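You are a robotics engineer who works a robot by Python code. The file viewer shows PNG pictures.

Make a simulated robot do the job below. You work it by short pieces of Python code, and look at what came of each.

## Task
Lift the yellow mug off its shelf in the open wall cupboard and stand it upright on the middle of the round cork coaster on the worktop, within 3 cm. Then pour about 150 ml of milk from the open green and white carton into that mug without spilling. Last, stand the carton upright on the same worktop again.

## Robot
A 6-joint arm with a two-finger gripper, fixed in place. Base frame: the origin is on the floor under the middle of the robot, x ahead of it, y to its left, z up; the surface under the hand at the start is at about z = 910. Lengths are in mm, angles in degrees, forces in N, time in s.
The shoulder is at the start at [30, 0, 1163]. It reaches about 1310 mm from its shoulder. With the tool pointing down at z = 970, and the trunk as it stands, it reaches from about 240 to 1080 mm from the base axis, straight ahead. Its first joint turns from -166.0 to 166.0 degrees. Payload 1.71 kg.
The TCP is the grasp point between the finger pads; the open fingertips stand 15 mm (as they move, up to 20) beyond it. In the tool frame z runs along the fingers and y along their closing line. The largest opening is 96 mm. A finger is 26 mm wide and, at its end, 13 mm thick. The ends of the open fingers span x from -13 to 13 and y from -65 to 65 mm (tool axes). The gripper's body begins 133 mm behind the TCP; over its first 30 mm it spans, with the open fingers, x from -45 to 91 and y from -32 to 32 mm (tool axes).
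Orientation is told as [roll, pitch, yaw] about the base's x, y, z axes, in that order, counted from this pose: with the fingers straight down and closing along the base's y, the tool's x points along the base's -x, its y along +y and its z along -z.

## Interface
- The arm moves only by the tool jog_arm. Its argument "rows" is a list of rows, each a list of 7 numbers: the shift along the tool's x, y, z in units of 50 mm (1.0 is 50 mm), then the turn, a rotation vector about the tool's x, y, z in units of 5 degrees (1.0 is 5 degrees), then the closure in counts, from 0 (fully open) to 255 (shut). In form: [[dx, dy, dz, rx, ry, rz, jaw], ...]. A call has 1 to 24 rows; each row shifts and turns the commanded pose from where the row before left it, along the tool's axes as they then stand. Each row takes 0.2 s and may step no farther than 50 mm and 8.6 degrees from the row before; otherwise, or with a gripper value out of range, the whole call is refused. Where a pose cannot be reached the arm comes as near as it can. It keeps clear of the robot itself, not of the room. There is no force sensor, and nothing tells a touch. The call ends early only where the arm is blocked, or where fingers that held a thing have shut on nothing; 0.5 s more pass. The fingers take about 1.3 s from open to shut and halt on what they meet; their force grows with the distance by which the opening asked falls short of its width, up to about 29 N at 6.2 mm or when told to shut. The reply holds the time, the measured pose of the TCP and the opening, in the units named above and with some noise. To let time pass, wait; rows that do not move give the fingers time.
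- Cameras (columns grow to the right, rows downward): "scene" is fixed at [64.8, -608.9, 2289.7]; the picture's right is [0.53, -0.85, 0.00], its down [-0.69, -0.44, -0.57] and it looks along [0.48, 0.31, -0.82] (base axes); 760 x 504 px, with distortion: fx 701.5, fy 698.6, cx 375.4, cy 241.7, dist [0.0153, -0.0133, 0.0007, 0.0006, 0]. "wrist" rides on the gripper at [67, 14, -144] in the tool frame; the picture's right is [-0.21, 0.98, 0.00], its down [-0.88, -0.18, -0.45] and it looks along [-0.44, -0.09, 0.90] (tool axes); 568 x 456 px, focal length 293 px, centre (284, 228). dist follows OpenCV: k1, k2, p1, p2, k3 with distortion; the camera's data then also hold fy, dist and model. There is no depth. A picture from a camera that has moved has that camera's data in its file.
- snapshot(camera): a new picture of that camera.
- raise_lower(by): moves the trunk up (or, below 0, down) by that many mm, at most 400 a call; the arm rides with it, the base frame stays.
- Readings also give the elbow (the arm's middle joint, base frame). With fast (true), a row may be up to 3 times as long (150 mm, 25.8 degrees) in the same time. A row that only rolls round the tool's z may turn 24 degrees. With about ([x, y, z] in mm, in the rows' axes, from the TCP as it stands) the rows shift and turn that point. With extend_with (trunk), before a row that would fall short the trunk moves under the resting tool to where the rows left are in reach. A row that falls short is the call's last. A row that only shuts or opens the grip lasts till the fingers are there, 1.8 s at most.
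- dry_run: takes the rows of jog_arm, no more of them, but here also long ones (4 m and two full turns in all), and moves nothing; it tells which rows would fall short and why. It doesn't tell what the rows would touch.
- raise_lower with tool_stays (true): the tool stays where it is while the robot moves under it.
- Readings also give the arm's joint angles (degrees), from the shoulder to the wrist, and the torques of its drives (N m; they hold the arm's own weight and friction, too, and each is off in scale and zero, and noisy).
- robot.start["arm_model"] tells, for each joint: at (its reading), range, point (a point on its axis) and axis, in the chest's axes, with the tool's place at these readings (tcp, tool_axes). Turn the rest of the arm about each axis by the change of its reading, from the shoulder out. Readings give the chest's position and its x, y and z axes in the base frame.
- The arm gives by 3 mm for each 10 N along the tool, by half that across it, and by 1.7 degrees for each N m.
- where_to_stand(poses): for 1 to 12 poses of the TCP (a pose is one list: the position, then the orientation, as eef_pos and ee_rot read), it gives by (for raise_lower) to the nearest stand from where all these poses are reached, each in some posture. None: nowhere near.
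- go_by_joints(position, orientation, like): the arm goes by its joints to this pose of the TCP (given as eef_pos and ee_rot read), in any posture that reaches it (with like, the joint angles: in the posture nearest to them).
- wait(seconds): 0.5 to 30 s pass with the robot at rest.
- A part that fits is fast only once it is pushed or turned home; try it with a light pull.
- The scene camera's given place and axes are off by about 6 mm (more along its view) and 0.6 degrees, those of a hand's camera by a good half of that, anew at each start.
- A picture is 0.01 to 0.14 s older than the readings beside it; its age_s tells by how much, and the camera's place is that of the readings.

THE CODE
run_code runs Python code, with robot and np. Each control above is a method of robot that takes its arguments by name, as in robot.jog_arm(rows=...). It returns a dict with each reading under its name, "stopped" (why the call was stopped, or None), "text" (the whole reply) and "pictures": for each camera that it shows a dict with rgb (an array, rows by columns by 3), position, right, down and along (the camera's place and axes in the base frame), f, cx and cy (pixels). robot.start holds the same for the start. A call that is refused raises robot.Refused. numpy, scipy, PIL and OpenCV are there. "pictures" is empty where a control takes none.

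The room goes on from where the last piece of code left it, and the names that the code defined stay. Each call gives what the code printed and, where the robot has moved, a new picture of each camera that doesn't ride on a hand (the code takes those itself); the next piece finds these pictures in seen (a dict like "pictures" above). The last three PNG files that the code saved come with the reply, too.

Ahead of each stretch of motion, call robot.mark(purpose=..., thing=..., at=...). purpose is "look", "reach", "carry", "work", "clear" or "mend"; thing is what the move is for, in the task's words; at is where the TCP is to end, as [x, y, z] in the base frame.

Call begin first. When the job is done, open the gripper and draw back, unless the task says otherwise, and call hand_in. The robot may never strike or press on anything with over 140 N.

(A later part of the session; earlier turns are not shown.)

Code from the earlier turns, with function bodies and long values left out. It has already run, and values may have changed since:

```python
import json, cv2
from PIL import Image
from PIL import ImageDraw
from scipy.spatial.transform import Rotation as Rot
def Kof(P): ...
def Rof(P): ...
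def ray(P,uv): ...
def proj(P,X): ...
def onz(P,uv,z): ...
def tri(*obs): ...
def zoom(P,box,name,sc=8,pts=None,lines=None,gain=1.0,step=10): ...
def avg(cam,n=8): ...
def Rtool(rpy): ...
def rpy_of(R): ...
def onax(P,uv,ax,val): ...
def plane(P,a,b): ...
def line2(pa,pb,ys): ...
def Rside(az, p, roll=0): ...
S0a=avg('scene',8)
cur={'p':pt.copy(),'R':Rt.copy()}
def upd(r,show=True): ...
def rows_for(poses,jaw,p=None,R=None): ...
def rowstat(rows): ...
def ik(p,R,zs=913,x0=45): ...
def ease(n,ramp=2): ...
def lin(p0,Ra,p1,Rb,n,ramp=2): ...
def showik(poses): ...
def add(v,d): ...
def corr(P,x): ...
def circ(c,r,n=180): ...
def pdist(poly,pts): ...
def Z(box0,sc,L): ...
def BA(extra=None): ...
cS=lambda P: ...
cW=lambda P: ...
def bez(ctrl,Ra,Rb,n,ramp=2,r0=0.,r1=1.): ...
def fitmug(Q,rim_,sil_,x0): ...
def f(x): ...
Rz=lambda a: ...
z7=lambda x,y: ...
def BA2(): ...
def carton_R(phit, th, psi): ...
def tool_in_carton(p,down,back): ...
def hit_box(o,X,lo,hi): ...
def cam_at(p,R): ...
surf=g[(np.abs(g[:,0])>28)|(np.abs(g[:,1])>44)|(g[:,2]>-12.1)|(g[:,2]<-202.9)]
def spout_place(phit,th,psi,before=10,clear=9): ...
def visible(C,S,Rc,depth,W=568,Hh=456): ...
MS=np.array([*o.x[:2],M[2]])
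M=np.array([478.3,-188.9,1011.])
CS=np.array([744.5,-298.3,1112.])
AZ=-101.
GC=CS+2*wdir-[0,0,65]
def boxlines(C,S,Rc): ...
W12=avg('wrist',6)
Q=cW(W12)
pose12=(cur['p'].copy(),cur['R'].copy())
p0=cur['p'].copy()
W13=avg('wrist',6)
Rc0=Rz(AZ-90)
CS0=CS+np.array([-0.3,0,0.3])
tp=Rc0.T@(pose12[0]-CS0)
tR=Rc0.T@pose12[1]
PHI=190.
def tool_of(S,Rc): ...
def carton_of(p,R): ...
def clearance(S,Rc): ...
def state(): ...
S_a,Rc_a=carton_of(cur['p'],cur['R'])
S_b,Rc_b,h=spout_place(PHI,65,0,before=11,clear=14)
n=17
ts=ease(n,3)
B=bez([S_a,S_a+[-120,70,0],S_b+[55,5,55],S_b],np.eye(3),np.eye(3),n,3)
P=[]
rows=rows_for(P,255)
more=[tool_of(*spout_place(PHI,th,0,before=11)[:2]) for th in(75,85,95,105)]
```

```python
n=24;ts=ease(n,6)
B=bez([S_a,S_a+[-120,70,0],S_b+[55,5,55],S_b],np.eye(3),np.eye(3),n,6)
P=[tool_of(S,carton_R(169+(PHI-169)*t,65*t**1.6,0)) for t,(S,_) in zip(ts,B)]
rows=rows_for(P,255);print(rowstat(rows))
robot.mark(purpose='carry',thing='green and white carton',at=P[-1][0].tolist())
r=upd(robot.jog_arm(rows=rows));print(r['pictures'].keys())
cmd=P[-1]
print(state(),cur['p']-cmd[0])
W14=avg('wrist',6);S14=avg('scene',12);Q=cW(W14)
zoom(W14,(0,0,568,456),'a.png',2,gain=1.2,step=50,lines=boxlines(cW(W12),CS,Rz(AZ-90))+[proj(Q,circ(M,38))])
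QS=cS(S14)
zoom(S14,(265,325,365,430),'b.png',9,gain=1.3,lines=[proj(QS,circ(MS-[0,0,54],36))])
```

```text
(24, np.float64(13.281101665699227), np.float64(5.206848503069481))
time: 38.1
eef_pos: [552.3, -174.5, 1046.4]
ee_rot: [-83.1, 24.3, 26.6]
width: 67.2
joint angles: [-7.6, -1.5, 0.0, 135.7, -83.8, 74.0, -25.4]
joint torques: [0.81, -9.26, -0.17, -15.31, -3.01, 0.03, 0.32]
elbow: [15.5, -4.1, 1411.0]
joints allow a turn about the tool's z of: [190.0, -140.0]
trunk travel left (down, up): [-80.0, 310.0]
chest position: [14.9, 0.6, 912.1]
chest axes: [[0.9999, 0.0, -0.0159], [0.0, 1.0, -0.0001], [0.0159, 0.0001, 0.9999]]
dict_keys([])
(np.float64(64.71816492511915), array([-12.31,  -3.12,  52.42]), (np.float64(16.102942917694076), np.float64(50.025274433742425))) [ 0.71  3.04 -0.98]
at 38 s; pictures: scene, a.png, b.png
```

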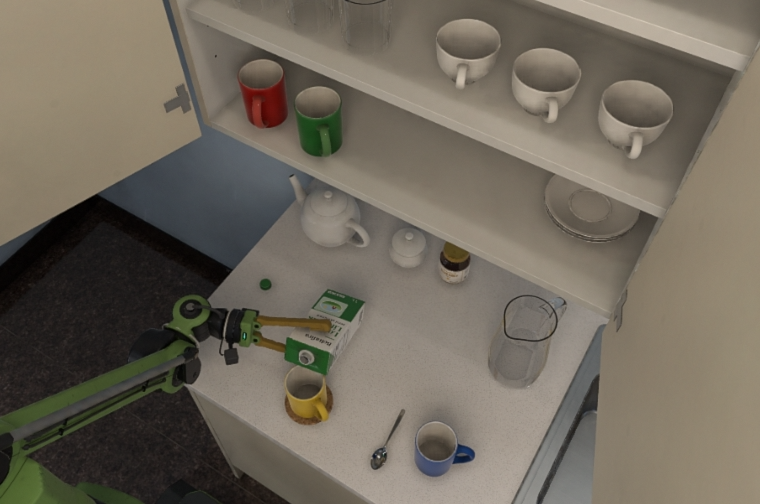

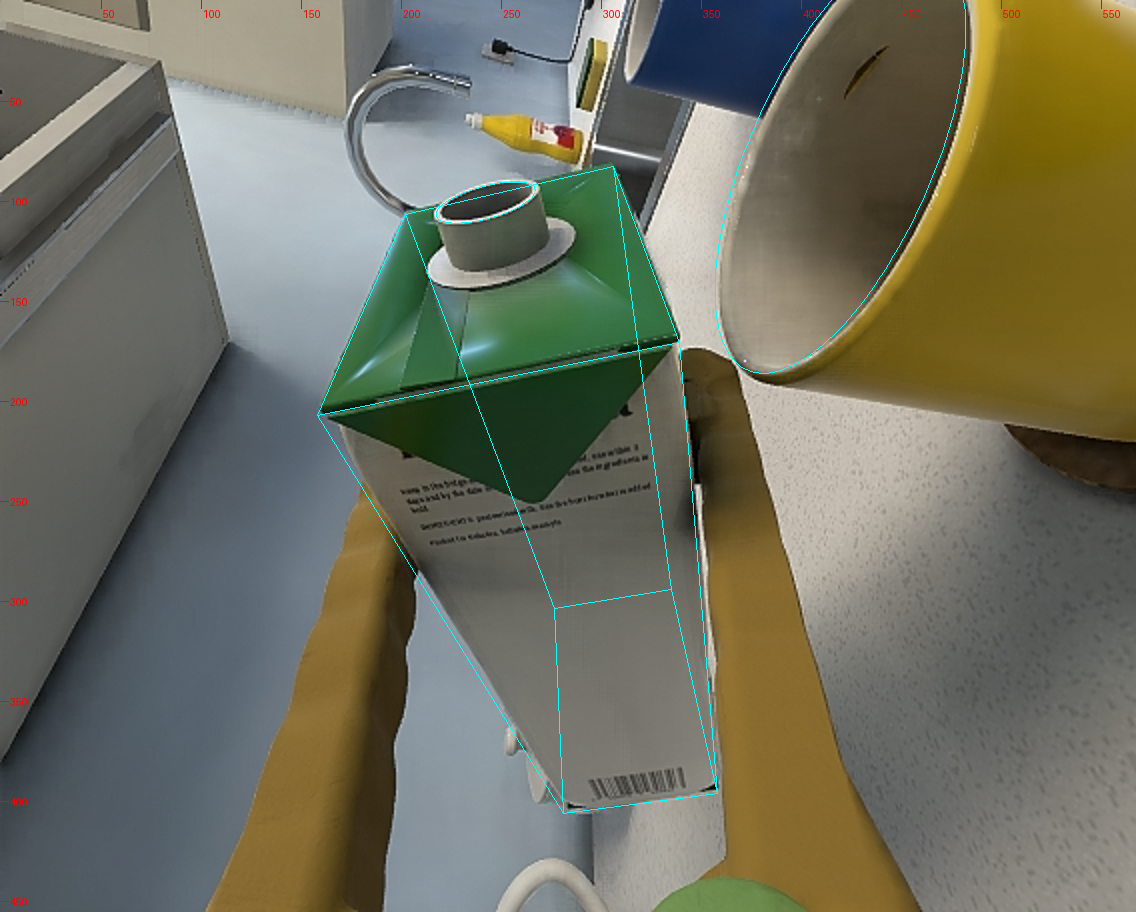

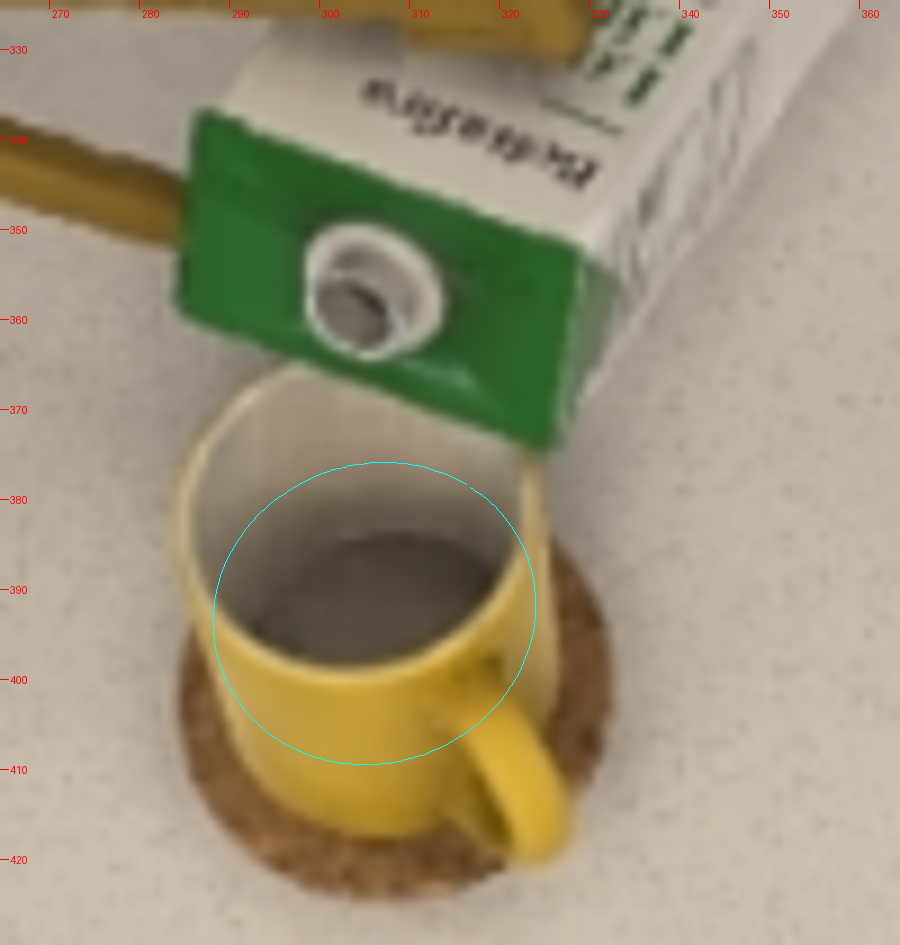

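```python
TH=65.;OFF=np.array([0.,0,0])
def pour_pose(th):
    k=np.clip((th-65)/10,0,1)
    S,Rc,_=spout_place(PHI,th,0,before=11,clear=14-4*k)
    return tool_of(S+k*np.array([0,-2.,0]),Rc)
def tilt_to(th,n):
    global TH,cmd
    P=[pour_pose(TH+(th-TH)*t) for t in ease(n,min(2,n//2))]
    r=robot.jog_arm(rows=rows_for(P,255,*cmd));upd(r,False);cmd=P[-1];TH=th
    if r['stopped']:print('STOPPED',r['text'])
    return r
yy,xx=np.mgrid[:504,:760]
mbot=((xx-306)/8.)**2+((yy-391)/5.)**2<1
def normS(P):
    a=np.asarray(P['rgb'],float);return a/a[380:440,345:365].mean((0,1))
REF=normS(S14)
FR=[]
def look():
    w=robot.snapshot(camera='wrist')['pictures']['wrist'];s_=robot.snapshot(camera='scene')['pictures']['scene']
    FR.append((cur['r']['time'],TH,w,s_));return w,s_
def onset(w,s_):
    a=np.asarray(w['rgb'],float);b=W14['rgb']
    gm=np.zeros(a.shape[:2],bool);gm[84:125,270:318]=True;gm&=cv2.erode(((b[...,1]>1.35*b[...,0])&(b[...,1]>1.3*b[...,2])).astype(np.uint8),np.ones((3,3)))>0
    nw=int((gm&(a[...,0]>b[...,0]+35)).sum())
    ratio=(normS(s_).mean(2)/REF.mean(2))[mbot]
    return nw,float(ratio.mean()),int((ratio>1.3).sum())
print('base',onset(*look()))
robot.mark(purpose='work',thing='milk from the green and white carton into the yellow mug',at=pour_pose(87)[0].tolist())
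tilt_to(74,8)
while True:
    o=onset(*look());print(cur['r']['time'],TH,o,state(),cur['r']['joint torques'][3:])
    if o[0]>8 or o[1]>1.15 or o[2]>4:
        tilt_to(TH+1.5,2);o=onset(*look());print(cur['r']['time'],TH,o,state(),cur['r']['joint torques'][3:]);break
    if TH>=92:break
    tilt_to(TH+1.5,2)
def sheet(fr,name):
    im=Image.new('RGB',(420*len(fr),800))
    for i,(t,th,w,s_) in enumerate(fr):
        im.paste(Image.fromarray(np.uint8(w['rgb'])).crop((200,0,410,170)).resize((420,340),Image.BICUBIC),(420*i,0))
        im.paste(Image.fromarray(np.uint8(np.clip(s_['rgb']*1.3,0,255))).crop((276,345,336,410)).resize((420,455),Image.BICUBIC),(420*i,342))
        ImageDraw.Draw(im).text((420*i+5,5),f't={t} th={th}',fill='red')
    im.save(name)
sheet(FR[-3:],'a.png')
```

```text
base (0, 1.0027112359642787, 0)
40.0 74 (2, 1.0055613066587084, 0) (np.float64(73.55172092451882), array([-12.03,  -0.  ,  39.85]), (np.float64(10.807016910498186), np.float64(65.39148881844687))) [-14.79, -3.15, 0.14, 0.37]
42.4 75.5 (1, 1.0177417660046069, 0) (np.float64(75.30200995567985), array([-12.42,   0.12,  39.55]), (np.float64(11.779726400991565), np.float64(71.14636850475767))) [-14.96, -3.01, -0.04, 0.33]
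43.1 77.0 (0, 1.0153353805480032, 0) (np.float64(76.82495245610643), array([-10.7 ,  -0.46,  38.62]), (np.float64(11.48247707531072), np.float64(75.23094464631936))) [-14.52, -3.19, -0.06, 0.3]
43.7 78.5 (1, 1.0229626125612634, 0) (np.float64(78.25224663398178), array([-10.99,  -0.33,  37.1 ]), (np.float64(10.914848416266343), np.float64(78.46592405738409))) [-14.57, -3.16, 0.14, 0.37]
44.4 80.0 (2, 1.0208952869305592, 0) (np.float64(79.80278581755412), array([-12.58,  -0.66,  34.93]), (np.float64(10.036896268898762), np.float64(81.5720983778109))) [-14.34, -3.22, 0.0, 0.32]
46.2 81.5 (2, 1.0220336050728795, 0) (np.float64(81.04747650610102), array([-12.2 ,  -0.28,  35.8 ]), (np.float64(11.57274894988823), np.float64(86.89290752748843))) [-14.24, -3.15, 0.09, 0.23]
47.5 83.0 (0, 1.0197867786083876, 0) (np.float64(82.47604287853832), array([-12.63,  -0.05,  34.58]), (np.float64(11.204624218166462), np.float64(90.65587788965342))) [-14.5, -3.02, 0.12, 0.23]
49.0 84.5 (0, 1.0251884706255792, 0) (np.float64(84.09776641622103), array([-11.75,   0.93,  33.74]), (np.float64(11.157495369771619), np.float64(95.34882292498037))) [-14.35, -3.15, 0.1, 0.23]
50.2 86.0 (0, 1.02561767567865, 0) (np.float64(85.77258343246426), array([-12.33,   0.95,  31.93]), (np.float64(10.348202600302175), np.float64(99.44934291956497))) [-14.37, -3.02, -0.01, 0.16]
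51.8 87.5 (2, 1.0247855333771794, 0) (np.float64(87.47401449275465), array([-12.24,   0.53,  30.4 ]), (np.float64(9.649172238213922), np.float64(103.92632743739136))) [-14.13, -2.98, 0.11, 0.22]
53.2 89.0 (1, 1.4511305436008866, 73) (np.float64(88.517693168133), array([-13.36,  -0.2 ,  30.22]), (np.float64(10.035700293521018), np.float64(107.41123298745538))) [-13.94, -3.14, 0.07, 0.17]
55.4 90.5 (59, 1.6862980519063513, 118) (np.float64(90.14013705035264), array([-13.18,   0.11,  28.7 ]), (np.float64(9.209076677686426), np.float64(111.19673482272924))) [-14.33, -3.11, 0.14, 0.23]
at 57 s; pictures: scene, a.png
```

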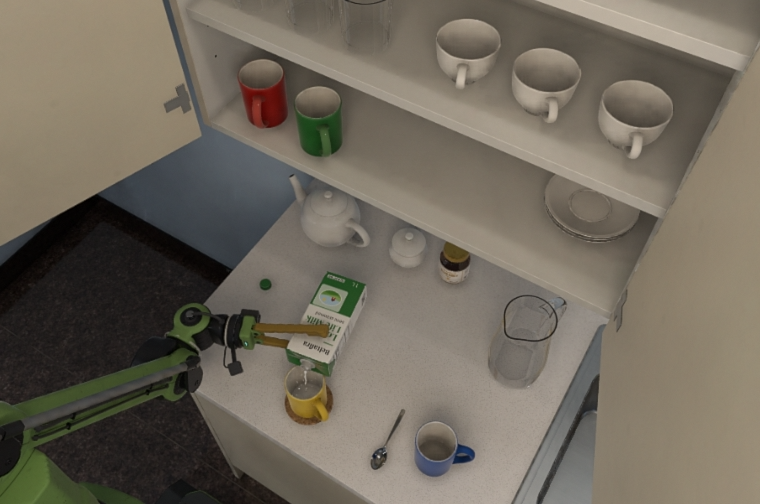

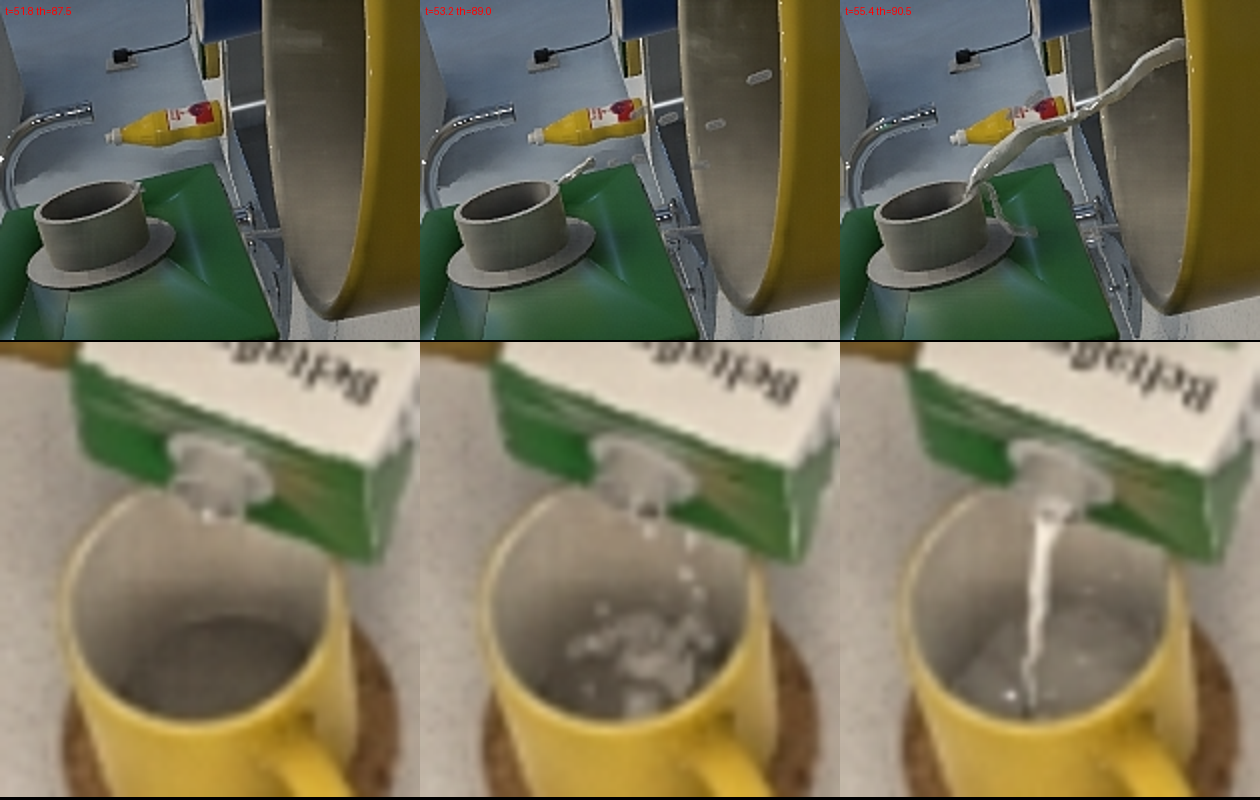

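```python
from scipy.ndimage import map_coordinates, gaussian_filter1d
DS=np.arange(20,112,1.);AN=np.radians(np.arange(46-55,46+56,3.))
UV=np.array([proj(QS,MS+np.c_[36*np.cos(AN),36*np.sin(AN),-d+0*AN]) for d in DS])
inner=proj(QS,circ(MS,33.5));OKM=np.array([[cv2.pointPolygonTest(inner.astype(np.float32),(float(u),float(v)),False)>0 for u,v in row] for row in UV])
def unwrap(a): return np.stack([map_coordinates(a[340:430,270:345,c],[UV[...,1]-340,UV[...,0]-270],order=3) for c in range(3)],-1)
UR=unwrap(REF)
def level(s_):
    U=unwrap(normS(s_));L=np.log(np.maximum(U,.02)/UR)@np.array([.2,.3,.5])
    g=gaussian_filter1d(L,2.5,axis=0,order=1);g[~OKM]=np.nan
    pr=np.nanmedian(g,1);pr[(DS<32)|(DS>98)]=0;i=np.nanargmax(pr)
    return DS[i],pr[i],pr,U
vol=lambda d:(91.5-d)*np.pi*35.9**2/1000
ims=[]
for s_ in[FR[-3][3],FR[-1][3],seen['scene']]:
    d,gm,pr,U=level(s_);print(d,round(gm,4),vol(d));print((pr[12:80:2]*1000).round());ims.append(np.clip(U*200,0,255)*OKM[...,None])
Image.fromarray(np.uint8(np.hstack(ims))).resize((37*3*10,92*6),Image.BICUBIC).save('a.png')
zoom(seen['scene'],(275,345,340,425),'b.png',12,gain=1.3)
```

```text
94.0 0.0025 -10.122290069682652
[ 1.  0.  1.  1.  1.  1.  1.  0.  0.  0.  0.  1.  0.  0.  1.  1.  1.  1.  0.  0. -0. -0.  0.  0. -0. -0. -0. -0.  1.  1.  2.  3.  2.  2.]
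93.0 0.0419 -6.073374041809592
[ 1.  1.  1.  1.  1. -1. -1. -1.  0.  1.  2.  1.  2.  0.  0.  1.  2.  3.  4.  4.  4.  2.  1.  1.  2.  5.  9. 17. 27. 31. 39. 42. 35. 15.]
94.0 0.047 -10.122290069682652
[ 2.  1.  0.  1.  1.  1.  1.  1.  1.  2.  2.  2.  1.  1.  1.  2.  3.  4.  5.  5.  4.  3.  1.  2.  3.  8. 14. 19. 29. 34. 44. 47. 36. 16.]
at 57 s; pictures: a.png, b.png
```

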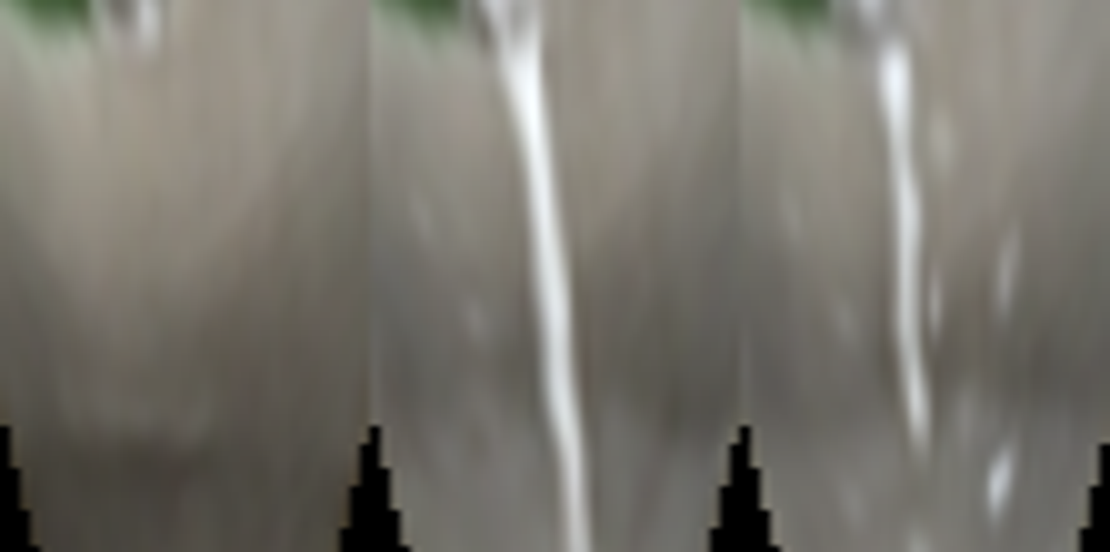

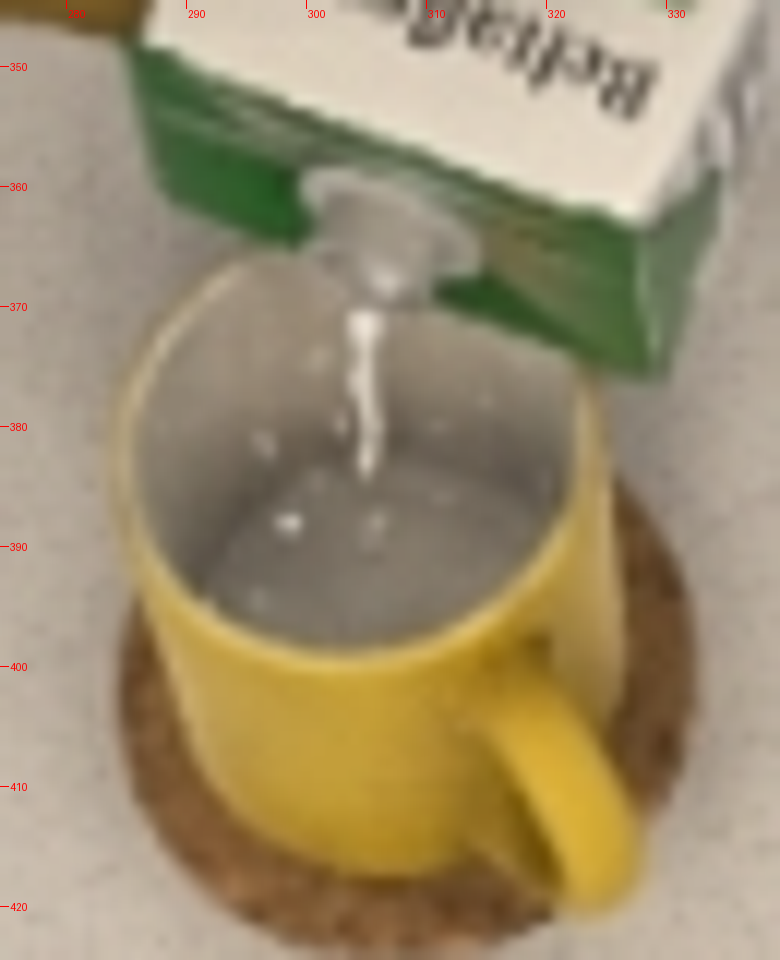

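```python
def level(s_):
    U=unwrap(normS(s_));Lg=np.log(np.maximum(U,.02));L=Lg@np.array([-.7,.3,1.4])
    g=gaussian_filter1d(L,2.5,axis=0,order=1);g[~OKM]=np.nan
    pr=np.nanmedian(g,1);pr[(DS<36)|(DS>98)]=0;i=np.nanargmax(pr)
    return DS[i],pr[i],pr,U
tilt_to(93,5)
for i in range(3):
    w,s_=look();d,gm,pr,U=level(s_);print(d,round(gm,4),round(vol(d)))
    if vol(d)>135 and gm>0.006:
        tilt_to(78,5);break
print(cur['r']['time'],TH,state())
sheet(FR[-3:],'a.png')
ims=[]
for f_ in FR[-4:]:
    d,gm,pr,U=level(f_[3]);print(d,(pr[12:80:2]*1000).round());ims.append(np.clip(U*200,0,255)*OKM[...,None])
Image.fromarray(np.uint8(np.hstack(ims))).resize((37*4*8,92*6),Image.BICUBIC).save('b.png')
```

```text
80.0 0.0188 47
75.0 0.0237 67
73.0 0.0231 75
61.1 93 (np.float64(92.95545095638211), array([-11.78,   0.73,  27.86]), (np.float64(8.996695030262572), np.float64(110.9932341189226)))
91.0 [  0.   0.  -8.  -9.  -8.  -9.  -9.  -9.  -8.  -7.  -8.  -9. -10. -12. -13. -13. -12. -11.  -9.  -9.  -9. -11. -11. -11.  -7.  -4.   2.   8.  11.
  15.  16.  10.   5.   3.]
80.0 [  0.   0.  -7.  -8.  -7.  -8.  -8.  -8. -10. -10. -10. -11. -11. -12. -12. -12. -11.  -8.  -6.  -3.   3.   9.  15.  18.  19.  15.   9.   3.   2.
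   1.   1.   3.   4.   5.]
75.0 [  0.   0.  -8.  -8.  -7.  -7. -10. -10. -11. -11. -12. -13. -13. -13. -11. -11.  -9.  -5.   2.  10.  19.  23.  23.  19.  11.   5.   1.   1.   1.
   1.   2.   3.   3.   2.]
73.0 [  0.   0.  -9.  -9.  -8.  -9.  -9. -10. -11. -12. -11. -10. -12. -13. -11.  -9.  -6.   2.  11.  18.  22.  21.  17.  11.   6.   2.  -0.  -0.   0.
   1.   2.   3.   3.   2.]
at 65 s; pictures: scene, a.png, b.png
```

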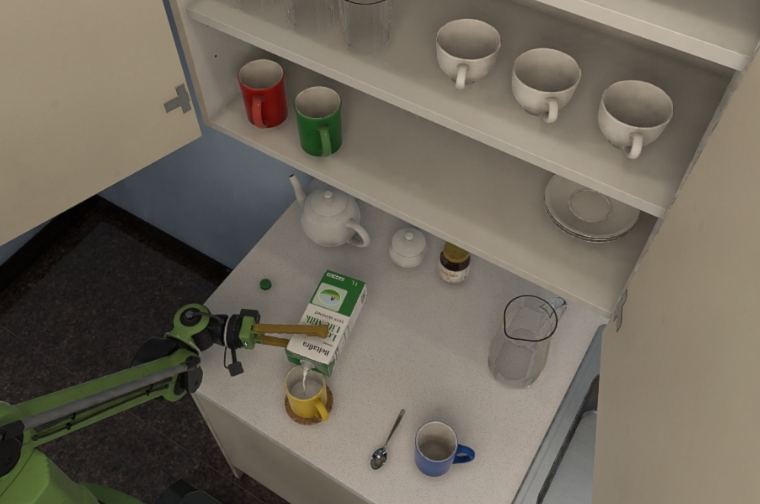

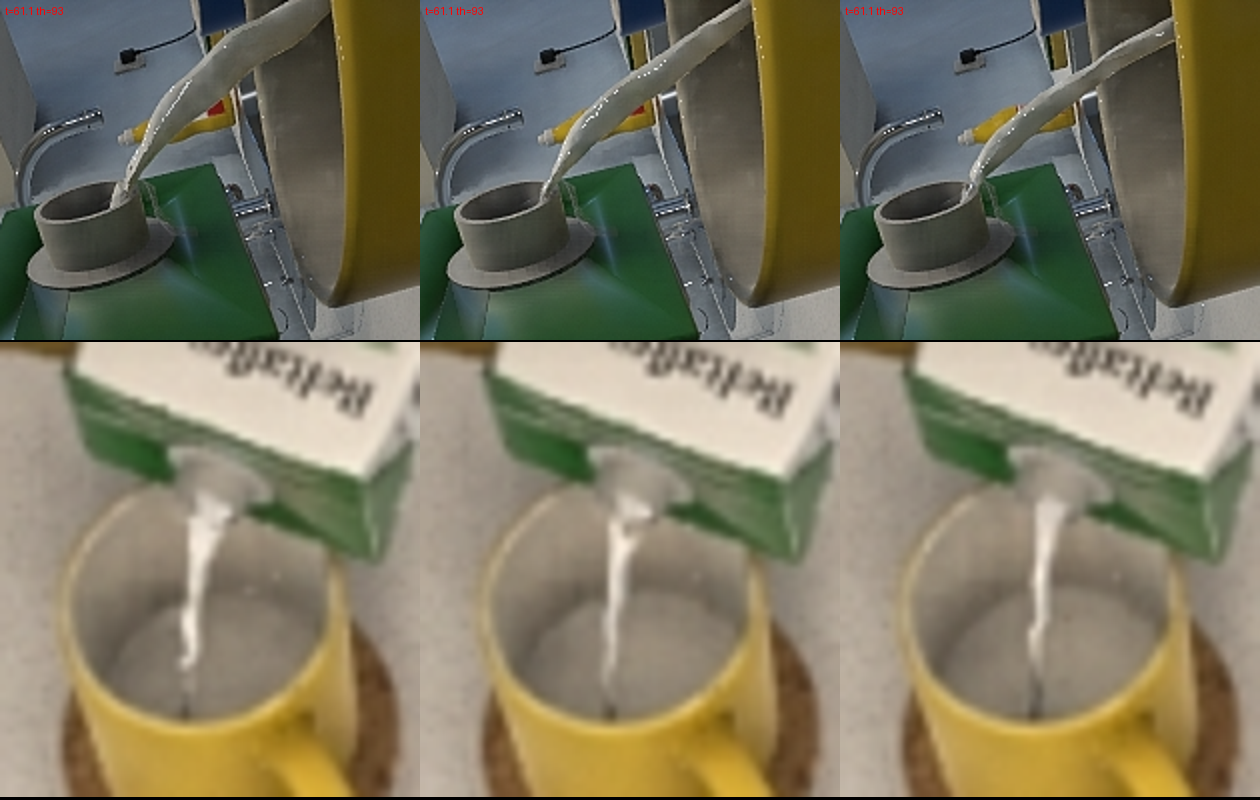

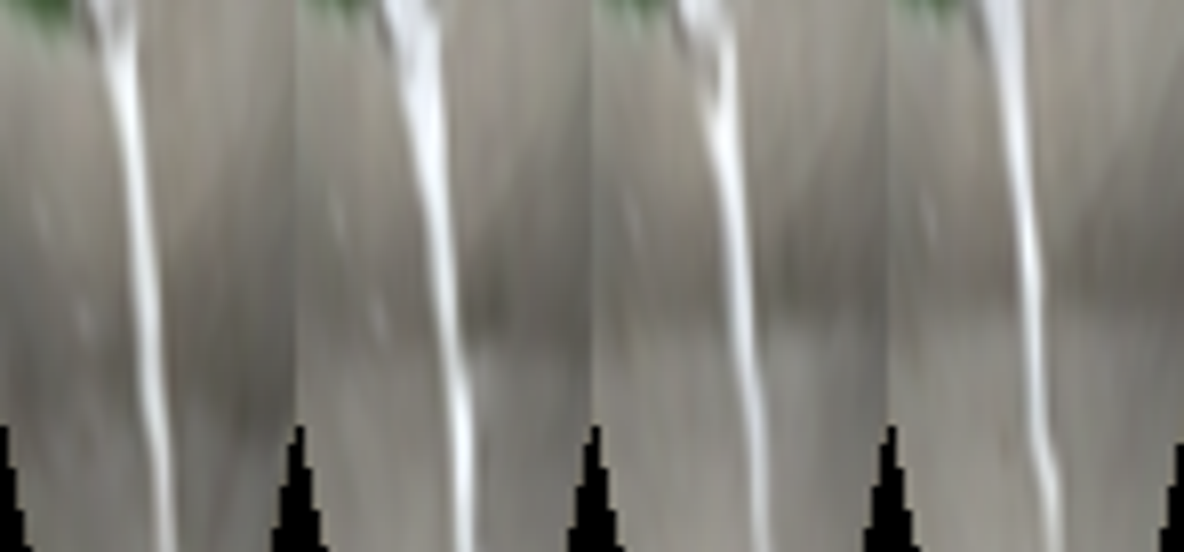

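```python
def level2(s_):
    d,gm,pr,U=level(s_);i=int(d-DS[0]);a,b,c=pr[i-1:i+2];return d+0.5*(a-c)/(a-2*b+c),gm
hist=[];SF=[]
try:
    tilt_to(94.8,5);since=0
    for i in range(45):
        s_=robot.snapshot(camera='scene')['pictures']['scene'];d,gm=level2(s_);v=vol(d);SF.append(s_)
        hist.append((TH,round(d,1),round(gm,4),round(v)));since+=1
        if v>=142 or gm<0.006:break
        if since>=4 and v-hist[-4][3]<9 and v<136 and TH<99:
            tilt_to(TH+1,3);since=0
finally:
    tilt_to(72,6)
print(hist);print(cur['r']['text'],state())
W15=avg('wrist',2);S15=avg('scene',8);d,gm=level2(S15);print(d,gm,vol(d))
zoom(S15,(265,325,365,435),'a.png',9,gain=1.3)
zoom(W15,(0,0,568,456),'b.png',2,gain=1.2,step=50)
```

```text
[(94.8, np.float64(63.7), np.float64(0.0206), 113), (94.8, np.float64(60.9), np.float64(0.0256), 124), (94.8, np.float64(58.0), np.float64(0.0238), 136), (94.8, np.float64(57.5), np.float64(0.0236), 138), (94.8, np.float64(55.3), np.float64(0.0238), 147)]
time: 74.4
eef_pos: [554.3, -177.7, 1045.1]
ee_rot: [-85.2, 17.3, 26.0]
width: 67.2
joint angles: [-7.2, -0.8, 0.0, 137.2, -85.6, 72.5, -17.9]
joint torques: [-0.65, -8.23, -0.12, -14.37, -2.59, -0.07, 0.31]
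elbow: [23.4, -3.2, 1412.9]
joints allow a turn about the tool's z of: [190.0, -150.0]
trunk travel left (down, up): [-80.0, 310.0]
chest position: [14.6, 0.5, 912.1]
chest axes: [[0.9999, 0.0, -0.0156], [0.0, 1.0, 0.0], [0.0156, 0.0, 0.9999]] (np.float64(71.987119985446), array([-12.07,   0.57,  43.01]), (np.float64(12.825446096887083), np.float64(63.68665373802867)))
52.740282696239085 0.015246960716476158 156.9348406270264
at 75 s; pictures: scene, a.png, b.png
```

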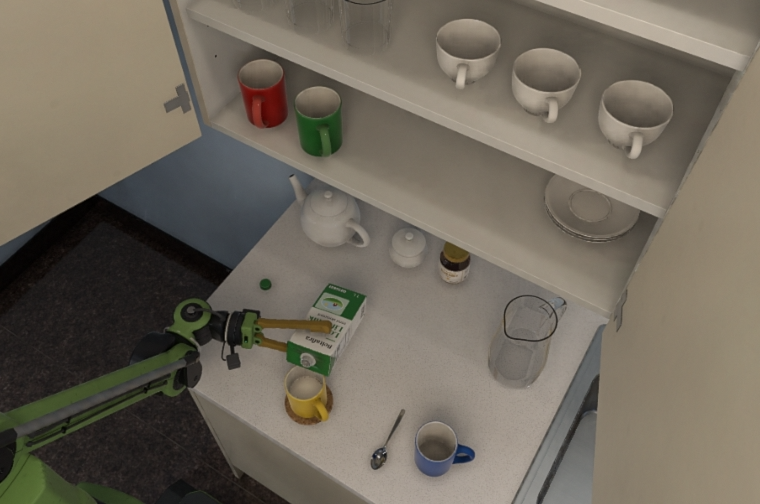

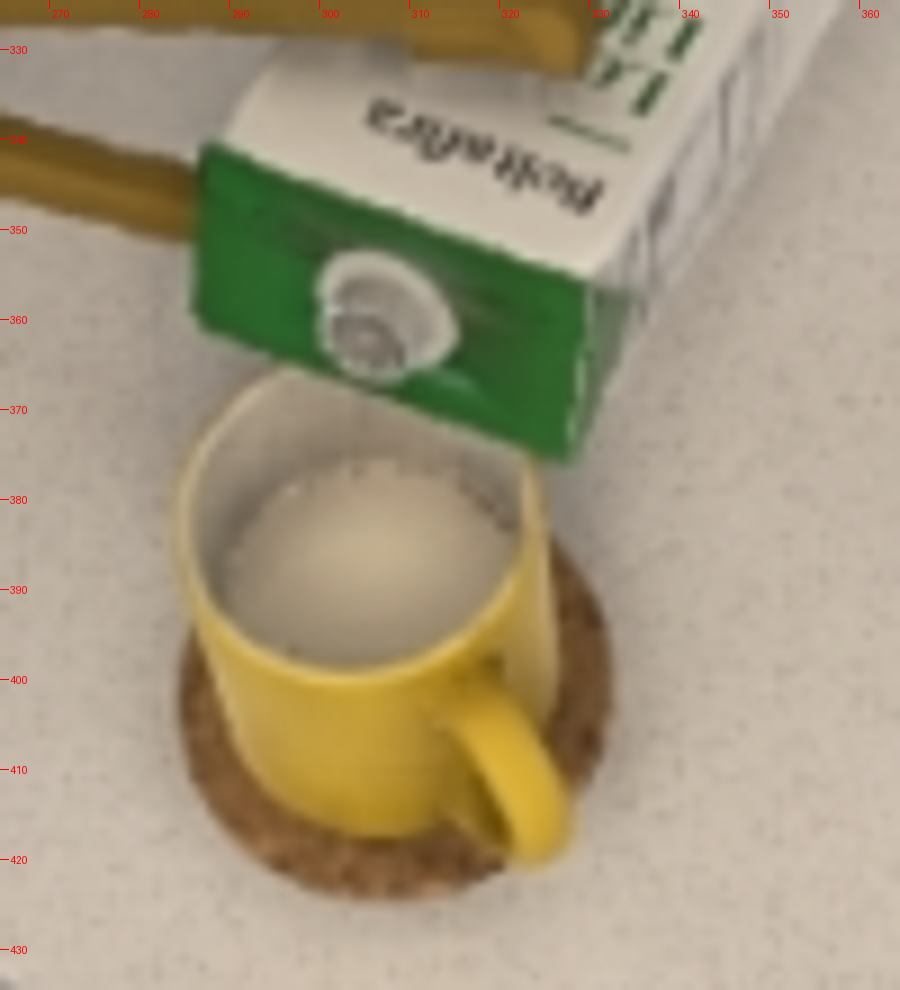

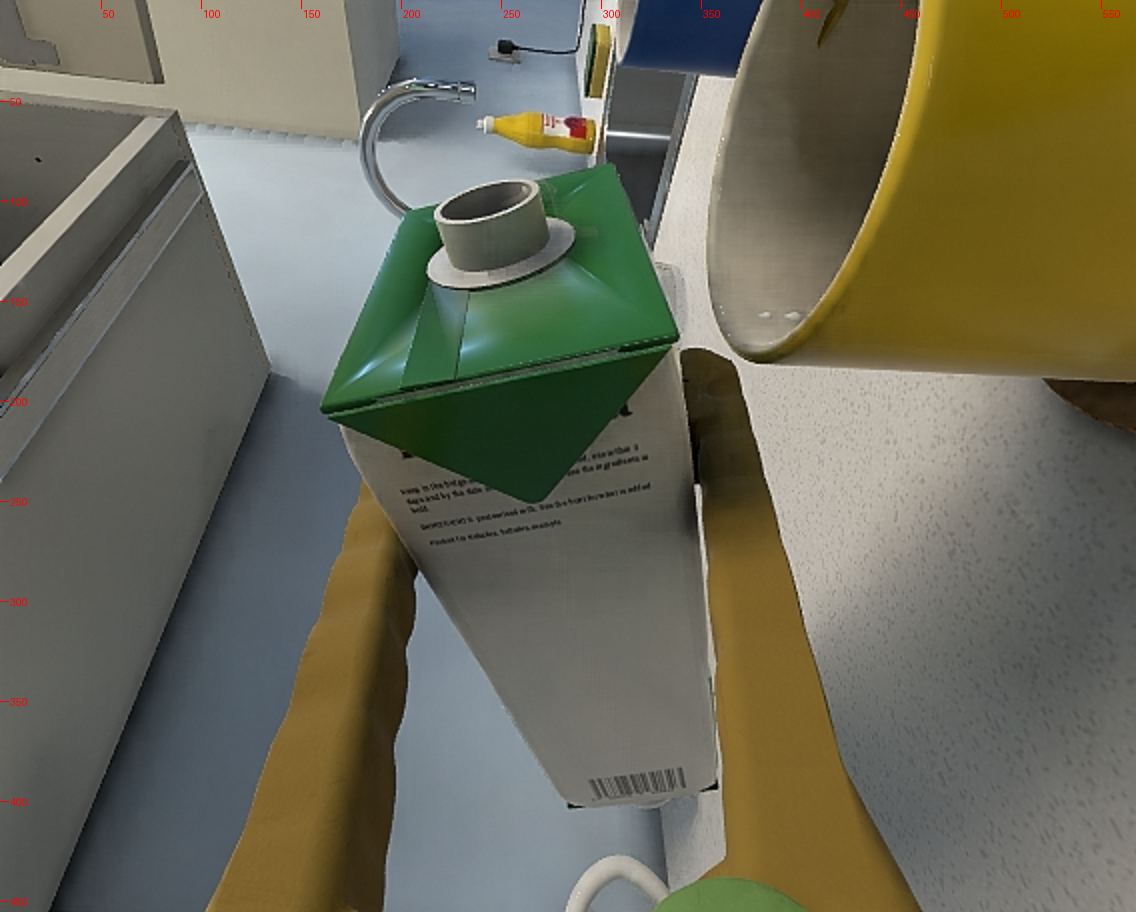

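```python
S_a,Rc_a=carton_of(*cmd)
S_e=CS0+[0,0,7]
n=24;ts=ease(n,4)
B=bez([S_a,S_a+[40,5,60],S_e+[-120,70,35],S_e+[0,0,60],S_e],np.eye(3),np.eye(3),n,4)
P=[];cl=[]
for t,(S,_) in zip(ts,B):
    u=max(1-t/0.88,0);Rc=carton_R(169+(PHI-169)*u,72*u**1.5,0);P.append(tool_of(S,Rc));cl.append(clearance(S,Rc));print(round(72*u**1.5),S.round(),np.round(cl[-1]),ik(*P[-1])[1].round())
cl=np.array(cl);rows=rows_for(P,255,*cmd);print(rowstat(rows))
assert cl[:,0].min()>11 and cl[:-4,1].min()>20
robot.mark(purpose='carry',thing='green and white carton',at=pose12[0].tolist())
r=upd(robot.jog_arm(rows=rows));cmd=P[-1]
print(cur['p']-pose12[0],Rot.from_matrix(cur['R']@pose12[1].T).as_rotvec(degrees=True))
W16=avg('wrist',3)
zoom(W16,(0,0,568,456),'a.png',2,gain=1.2,step=50,lines=boxlines(cW(W12),CS,Rz(AZ-90)))
```

```text
71 [ 494. -188. 1065.] [15. 63.] [ 451.   50. 1068.]
68 [ 498. -188. 1070.] [19. 60.] [ 457.   51. 1073.]
65 [ 504. -188. 1078.] [26. 56.] [ 467.   51. 1081.]
60 [ 513. -189. 1087.] [34. 52.] [ 480.   50. 1090.]
54 [ 525. -192. 1097.] [45. 47.] [ 497.   48. 1100.]
49 [ 538. -196. 1106.] [55. 42.] [ 515.   45. 1109.]
44 [ 551. -200. 1114.] [65. 38.] [ 534.   41. 1117.]
39 [ 564. -206. 1121.] [75. 35.] [ 552.   36. 1124.]
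34 [ 578. -211. 1127.] [85. 33.] [ 571.   30. 1130.]
29 [ 591. -217. 1133.] [94. 32.] [ 590.   24. 1135.]
25 [ 605. -224. 1137.] [104.  32.] [ 609.   18. 1140.]
20 [ 619. -231. 1142.] [113.  33.] [ 628.   11. 1144.]
17 [ 633. -238. 1145.] [122.  34.] [ 648.    3. 1148.]
13 [ 647. -245. 1148.] [131.  35.] [ 667.   -4. 1151.]
10 [ 661. -252. 1151.] [141.  37.] [ 686.  -12. 1153.]
7 [ 675. -260. 1152.] [150.  39.] [ 705.  -20. 1155.]
4 [ 689. -267. 1153.] [161.  40.] [ 724.  -28. 1155.]
2 [ 703. -275. 1153.] [172.  40.] [ 743.  -37. 1155.]
0 [ 717. -283. 1150.] [184.  38.] [ 762.  -45. 1152.]
0 [ 730. -290. 1145.] [198.  33.] [ 778.  -53. 1147.]
0 [ 739. -295. 1137.] [208.  25.] [ 787.  -58. 1139.]
0 [ 743. -298. 1129.] [212.  17.] [ 791.  -61. 1131.]
0 [ 744. -298. 1122.] [214.  10.] [ 792.  -62. 1125.]
0 [ 744. -298. 1119.] [214.   7.] [ 792.  -62. 1121.]
(24, np.float64(15.517069492200264), np.float64(5.807392340893479))
time: 79.8
eef_pos: [747.7, -298.8, 1054.4]
ee_rot: [1.1, 74.8, 80.4]
width: 67.2
joint angles: [4.6, 28.7, 0.0, 118.0, -74.6, 95.7, -87.8]
joint torques: [-0.5, -23.88, -0.21, -17.91, -2.61, 0.21, 0.01]
elbow: [266.1, -18.9, 1347.8]
joints allow a turn about the tool's z of: [260.0, -80.0]
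trunk travel left (down, up): [-80.0, 310.0]
chest position: [15.0, 0.4, 912.1]
chest axes: [[0.9999, 0.0, -0.016], [0.0, 1.0, 0.0001], [0.016, -0.0001, 0.9999]]
[1.3 1.5 6.4] [-0.03  0.38  0.25]
at 80 s; pictures: scene, a.png
```

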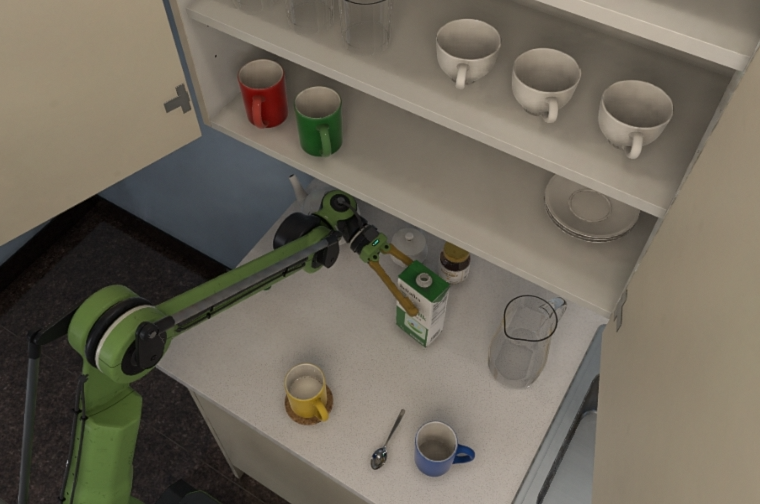

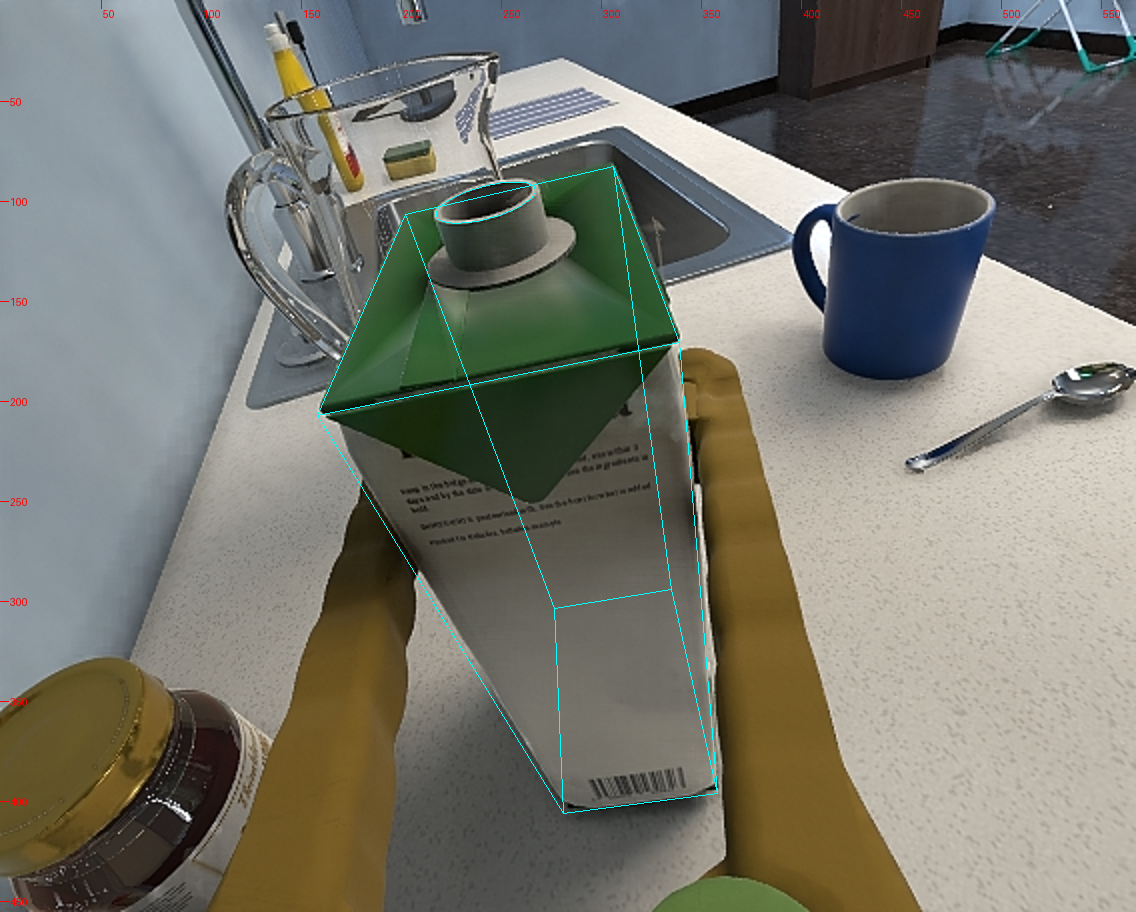

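```python
p0=cur['p'].copy()
r=upd(robot.jog_arm(rows=rows_for([(p0-[0,0,z],cur['R']) for z in(3,5.6,7.4)],255)))
assert r['joint torques'][4]>-2.0,'not yet supported'
back=cur['p']-115*cur['R'][:,2]+[0,0,20]
robot.mark(purpose='clear',thing='green and white carton',at=back.tolist())
rows=[[0,0,0,0,0,0,0]]+rows_for(lin(cur['p'],cur['R'],back,cur['R'],7),0)
r=upd(robot.jog_arm(rows=rows))
W17=avg('wrist',4);S17=avg('scene',12);d,gm=level2(S17);print(d,gm,vol(d))
zoom(W17,(0,0,568,456),'a.png',2,gain=1.2,step=50,lines=boxlines(cW(W17),CS,Rz(AZ-90)))
zoom(S17,(260,255,480,480),'b.png',5,gain=1.3)
df=np.abs(normS(S17)-normS(S0a)).mean(2);Image.fromarray(np.uint8(np.clip(df*900,0,255))).resize((1520,1008)).save('c.png')
```

```text
time: 80.7
eef_pos: [747.4, -299.4, 1049.3]
ee_rot: [0.9, 74.8, 80.3]
width: 67.2
joint angles: [4.6, 29.2, 0.0, 118.8, -74.6, 95.7, -87.8]
joint torques: [-0.63, -23.94, -0.17, -17.15, -2.45, 0.21, -0.18]
elbow: [270.8, -21.6, 1348.3]
joints allow a turn about the tool's z of: [260.0, -80.0]
trunk travel left (down, up): [-80.0, 310.0]
chest position: [14.9, 0.5, 912.1]
chest axes: [[0.9999, 0.0, -0.0159], [0.0, 1.0, 0.0], [0.0159, 0.0, 0.9999]]
Traceback (most recent call last):
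  File "code37", line 3, in <module>
    assert r['joint torques'][4]>-2.0,'not yet supported'
           ^^^^^^^^^^^^^^^^^^^^^^^^^^
AssertionError: not yet supported
at 81 s; pictures: scene
```

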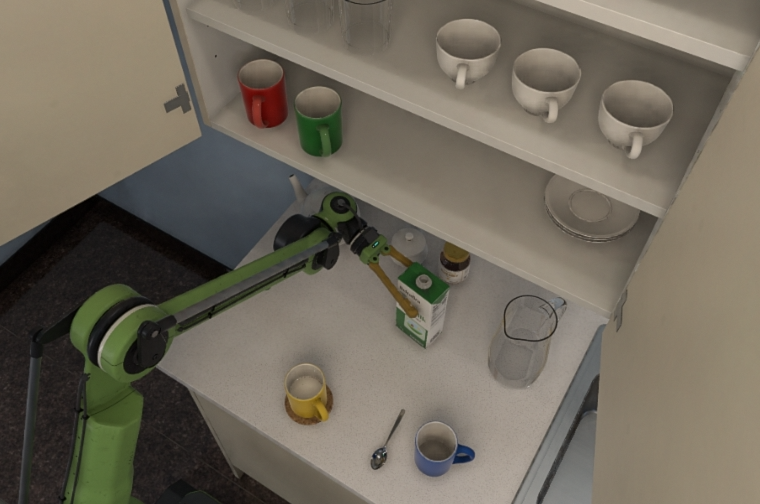

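```python
p0=cur['p'].copy()
r=upd(robot.jog_arm(rows=rows_for([(p0-[0,0,z],cur['R']) for z in(1.4,2.6)],255)))
assert r['joint torques'][4]>-2.0,'not yet supported'
back=cur['p']-115*cur['R'][:,2]+[0,0,20]
robot.mark(purpose='clear',thing='green and white carton',at=back.tolist())
rows=[[0,0,0,0,0,0,0]]+rows_for(lin(cur['p'],cur['R'],back,cur['R'],7),0)
r=upd(robot.jog_arm(rows=rows))
W17=avg('wrist',4);S17=avg('scene',12);d,gm=level2(S17);print(d,gm,vol(d))
zoom(W17,(0,0,568,456),'a.png',2,gain=1.2,step=50,lines=boxlines(cW(W17),CS,Rz(AZ-90)))
zoom(S17,(260,255,480,480),'b.png',5,gain=1.3)
df=np.abs(normS(S17)-normS(S0a)).mean(2);Image.fromarray(np.uint8(np.clip(df*900,0,255))).resize((1520,1008)).save('c.png')
```

```text
time: 81.4
eef_pos: [747.1, -299.3, 1049.3]
ee_rot: [0.3, 74.8, 79.6]
width: 67.2
joint angles: [4.6, 29.2, 0.0, 118.8, -74.6, 95.7, -87.6]
joint torques: [0.54, -22.26, -0.13, -13.69, 0.79, -0.31, -0.19]
elbow: [273.6, -20.8, 1346.6]
joints allow a turn about the tool's z of: [260.0, -80.0]
trunk travel left (down, up): [-80.0, 310.0]
chest position: [14.4, 0.7, 912.2]
chest axes: [[0.9999, 0.0, -0.0153], [0.0, 1.0, -0.0002], [0.0153, 0.0002, 0.9999]]
time: 84.0
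eef_pos: [770.5, -190.4, 1094.7]
ee_rot: [0.6, 74.9, 79.4]
width: 95.9
joint angles: [-3.6, 29.1, 0.0, 112.3, -74.2, 104.0, -85.3]
joint torques: [0.49, -23.81, -0.26, -16.51, -1.7, 0.19, -0.11]
elbow: [268.8, 15.2, 1349.5]
joints allow a turn about the tool's z of: [250.0, -80.0]
trunk travel left (down, up): [-80.0, 310.0]
chest position: [14.8, 0.5, 912.1]
chest axes: [[0.9999, 0.0, -0.0158], [0.0, 1.0, 0.0], [0.0158, 0.0, 0.9999]]
52.853606244901144 0.018163845908015026 156.47600309451315
at 84 s; pictures: scene, a.png, b.png, c.png
```

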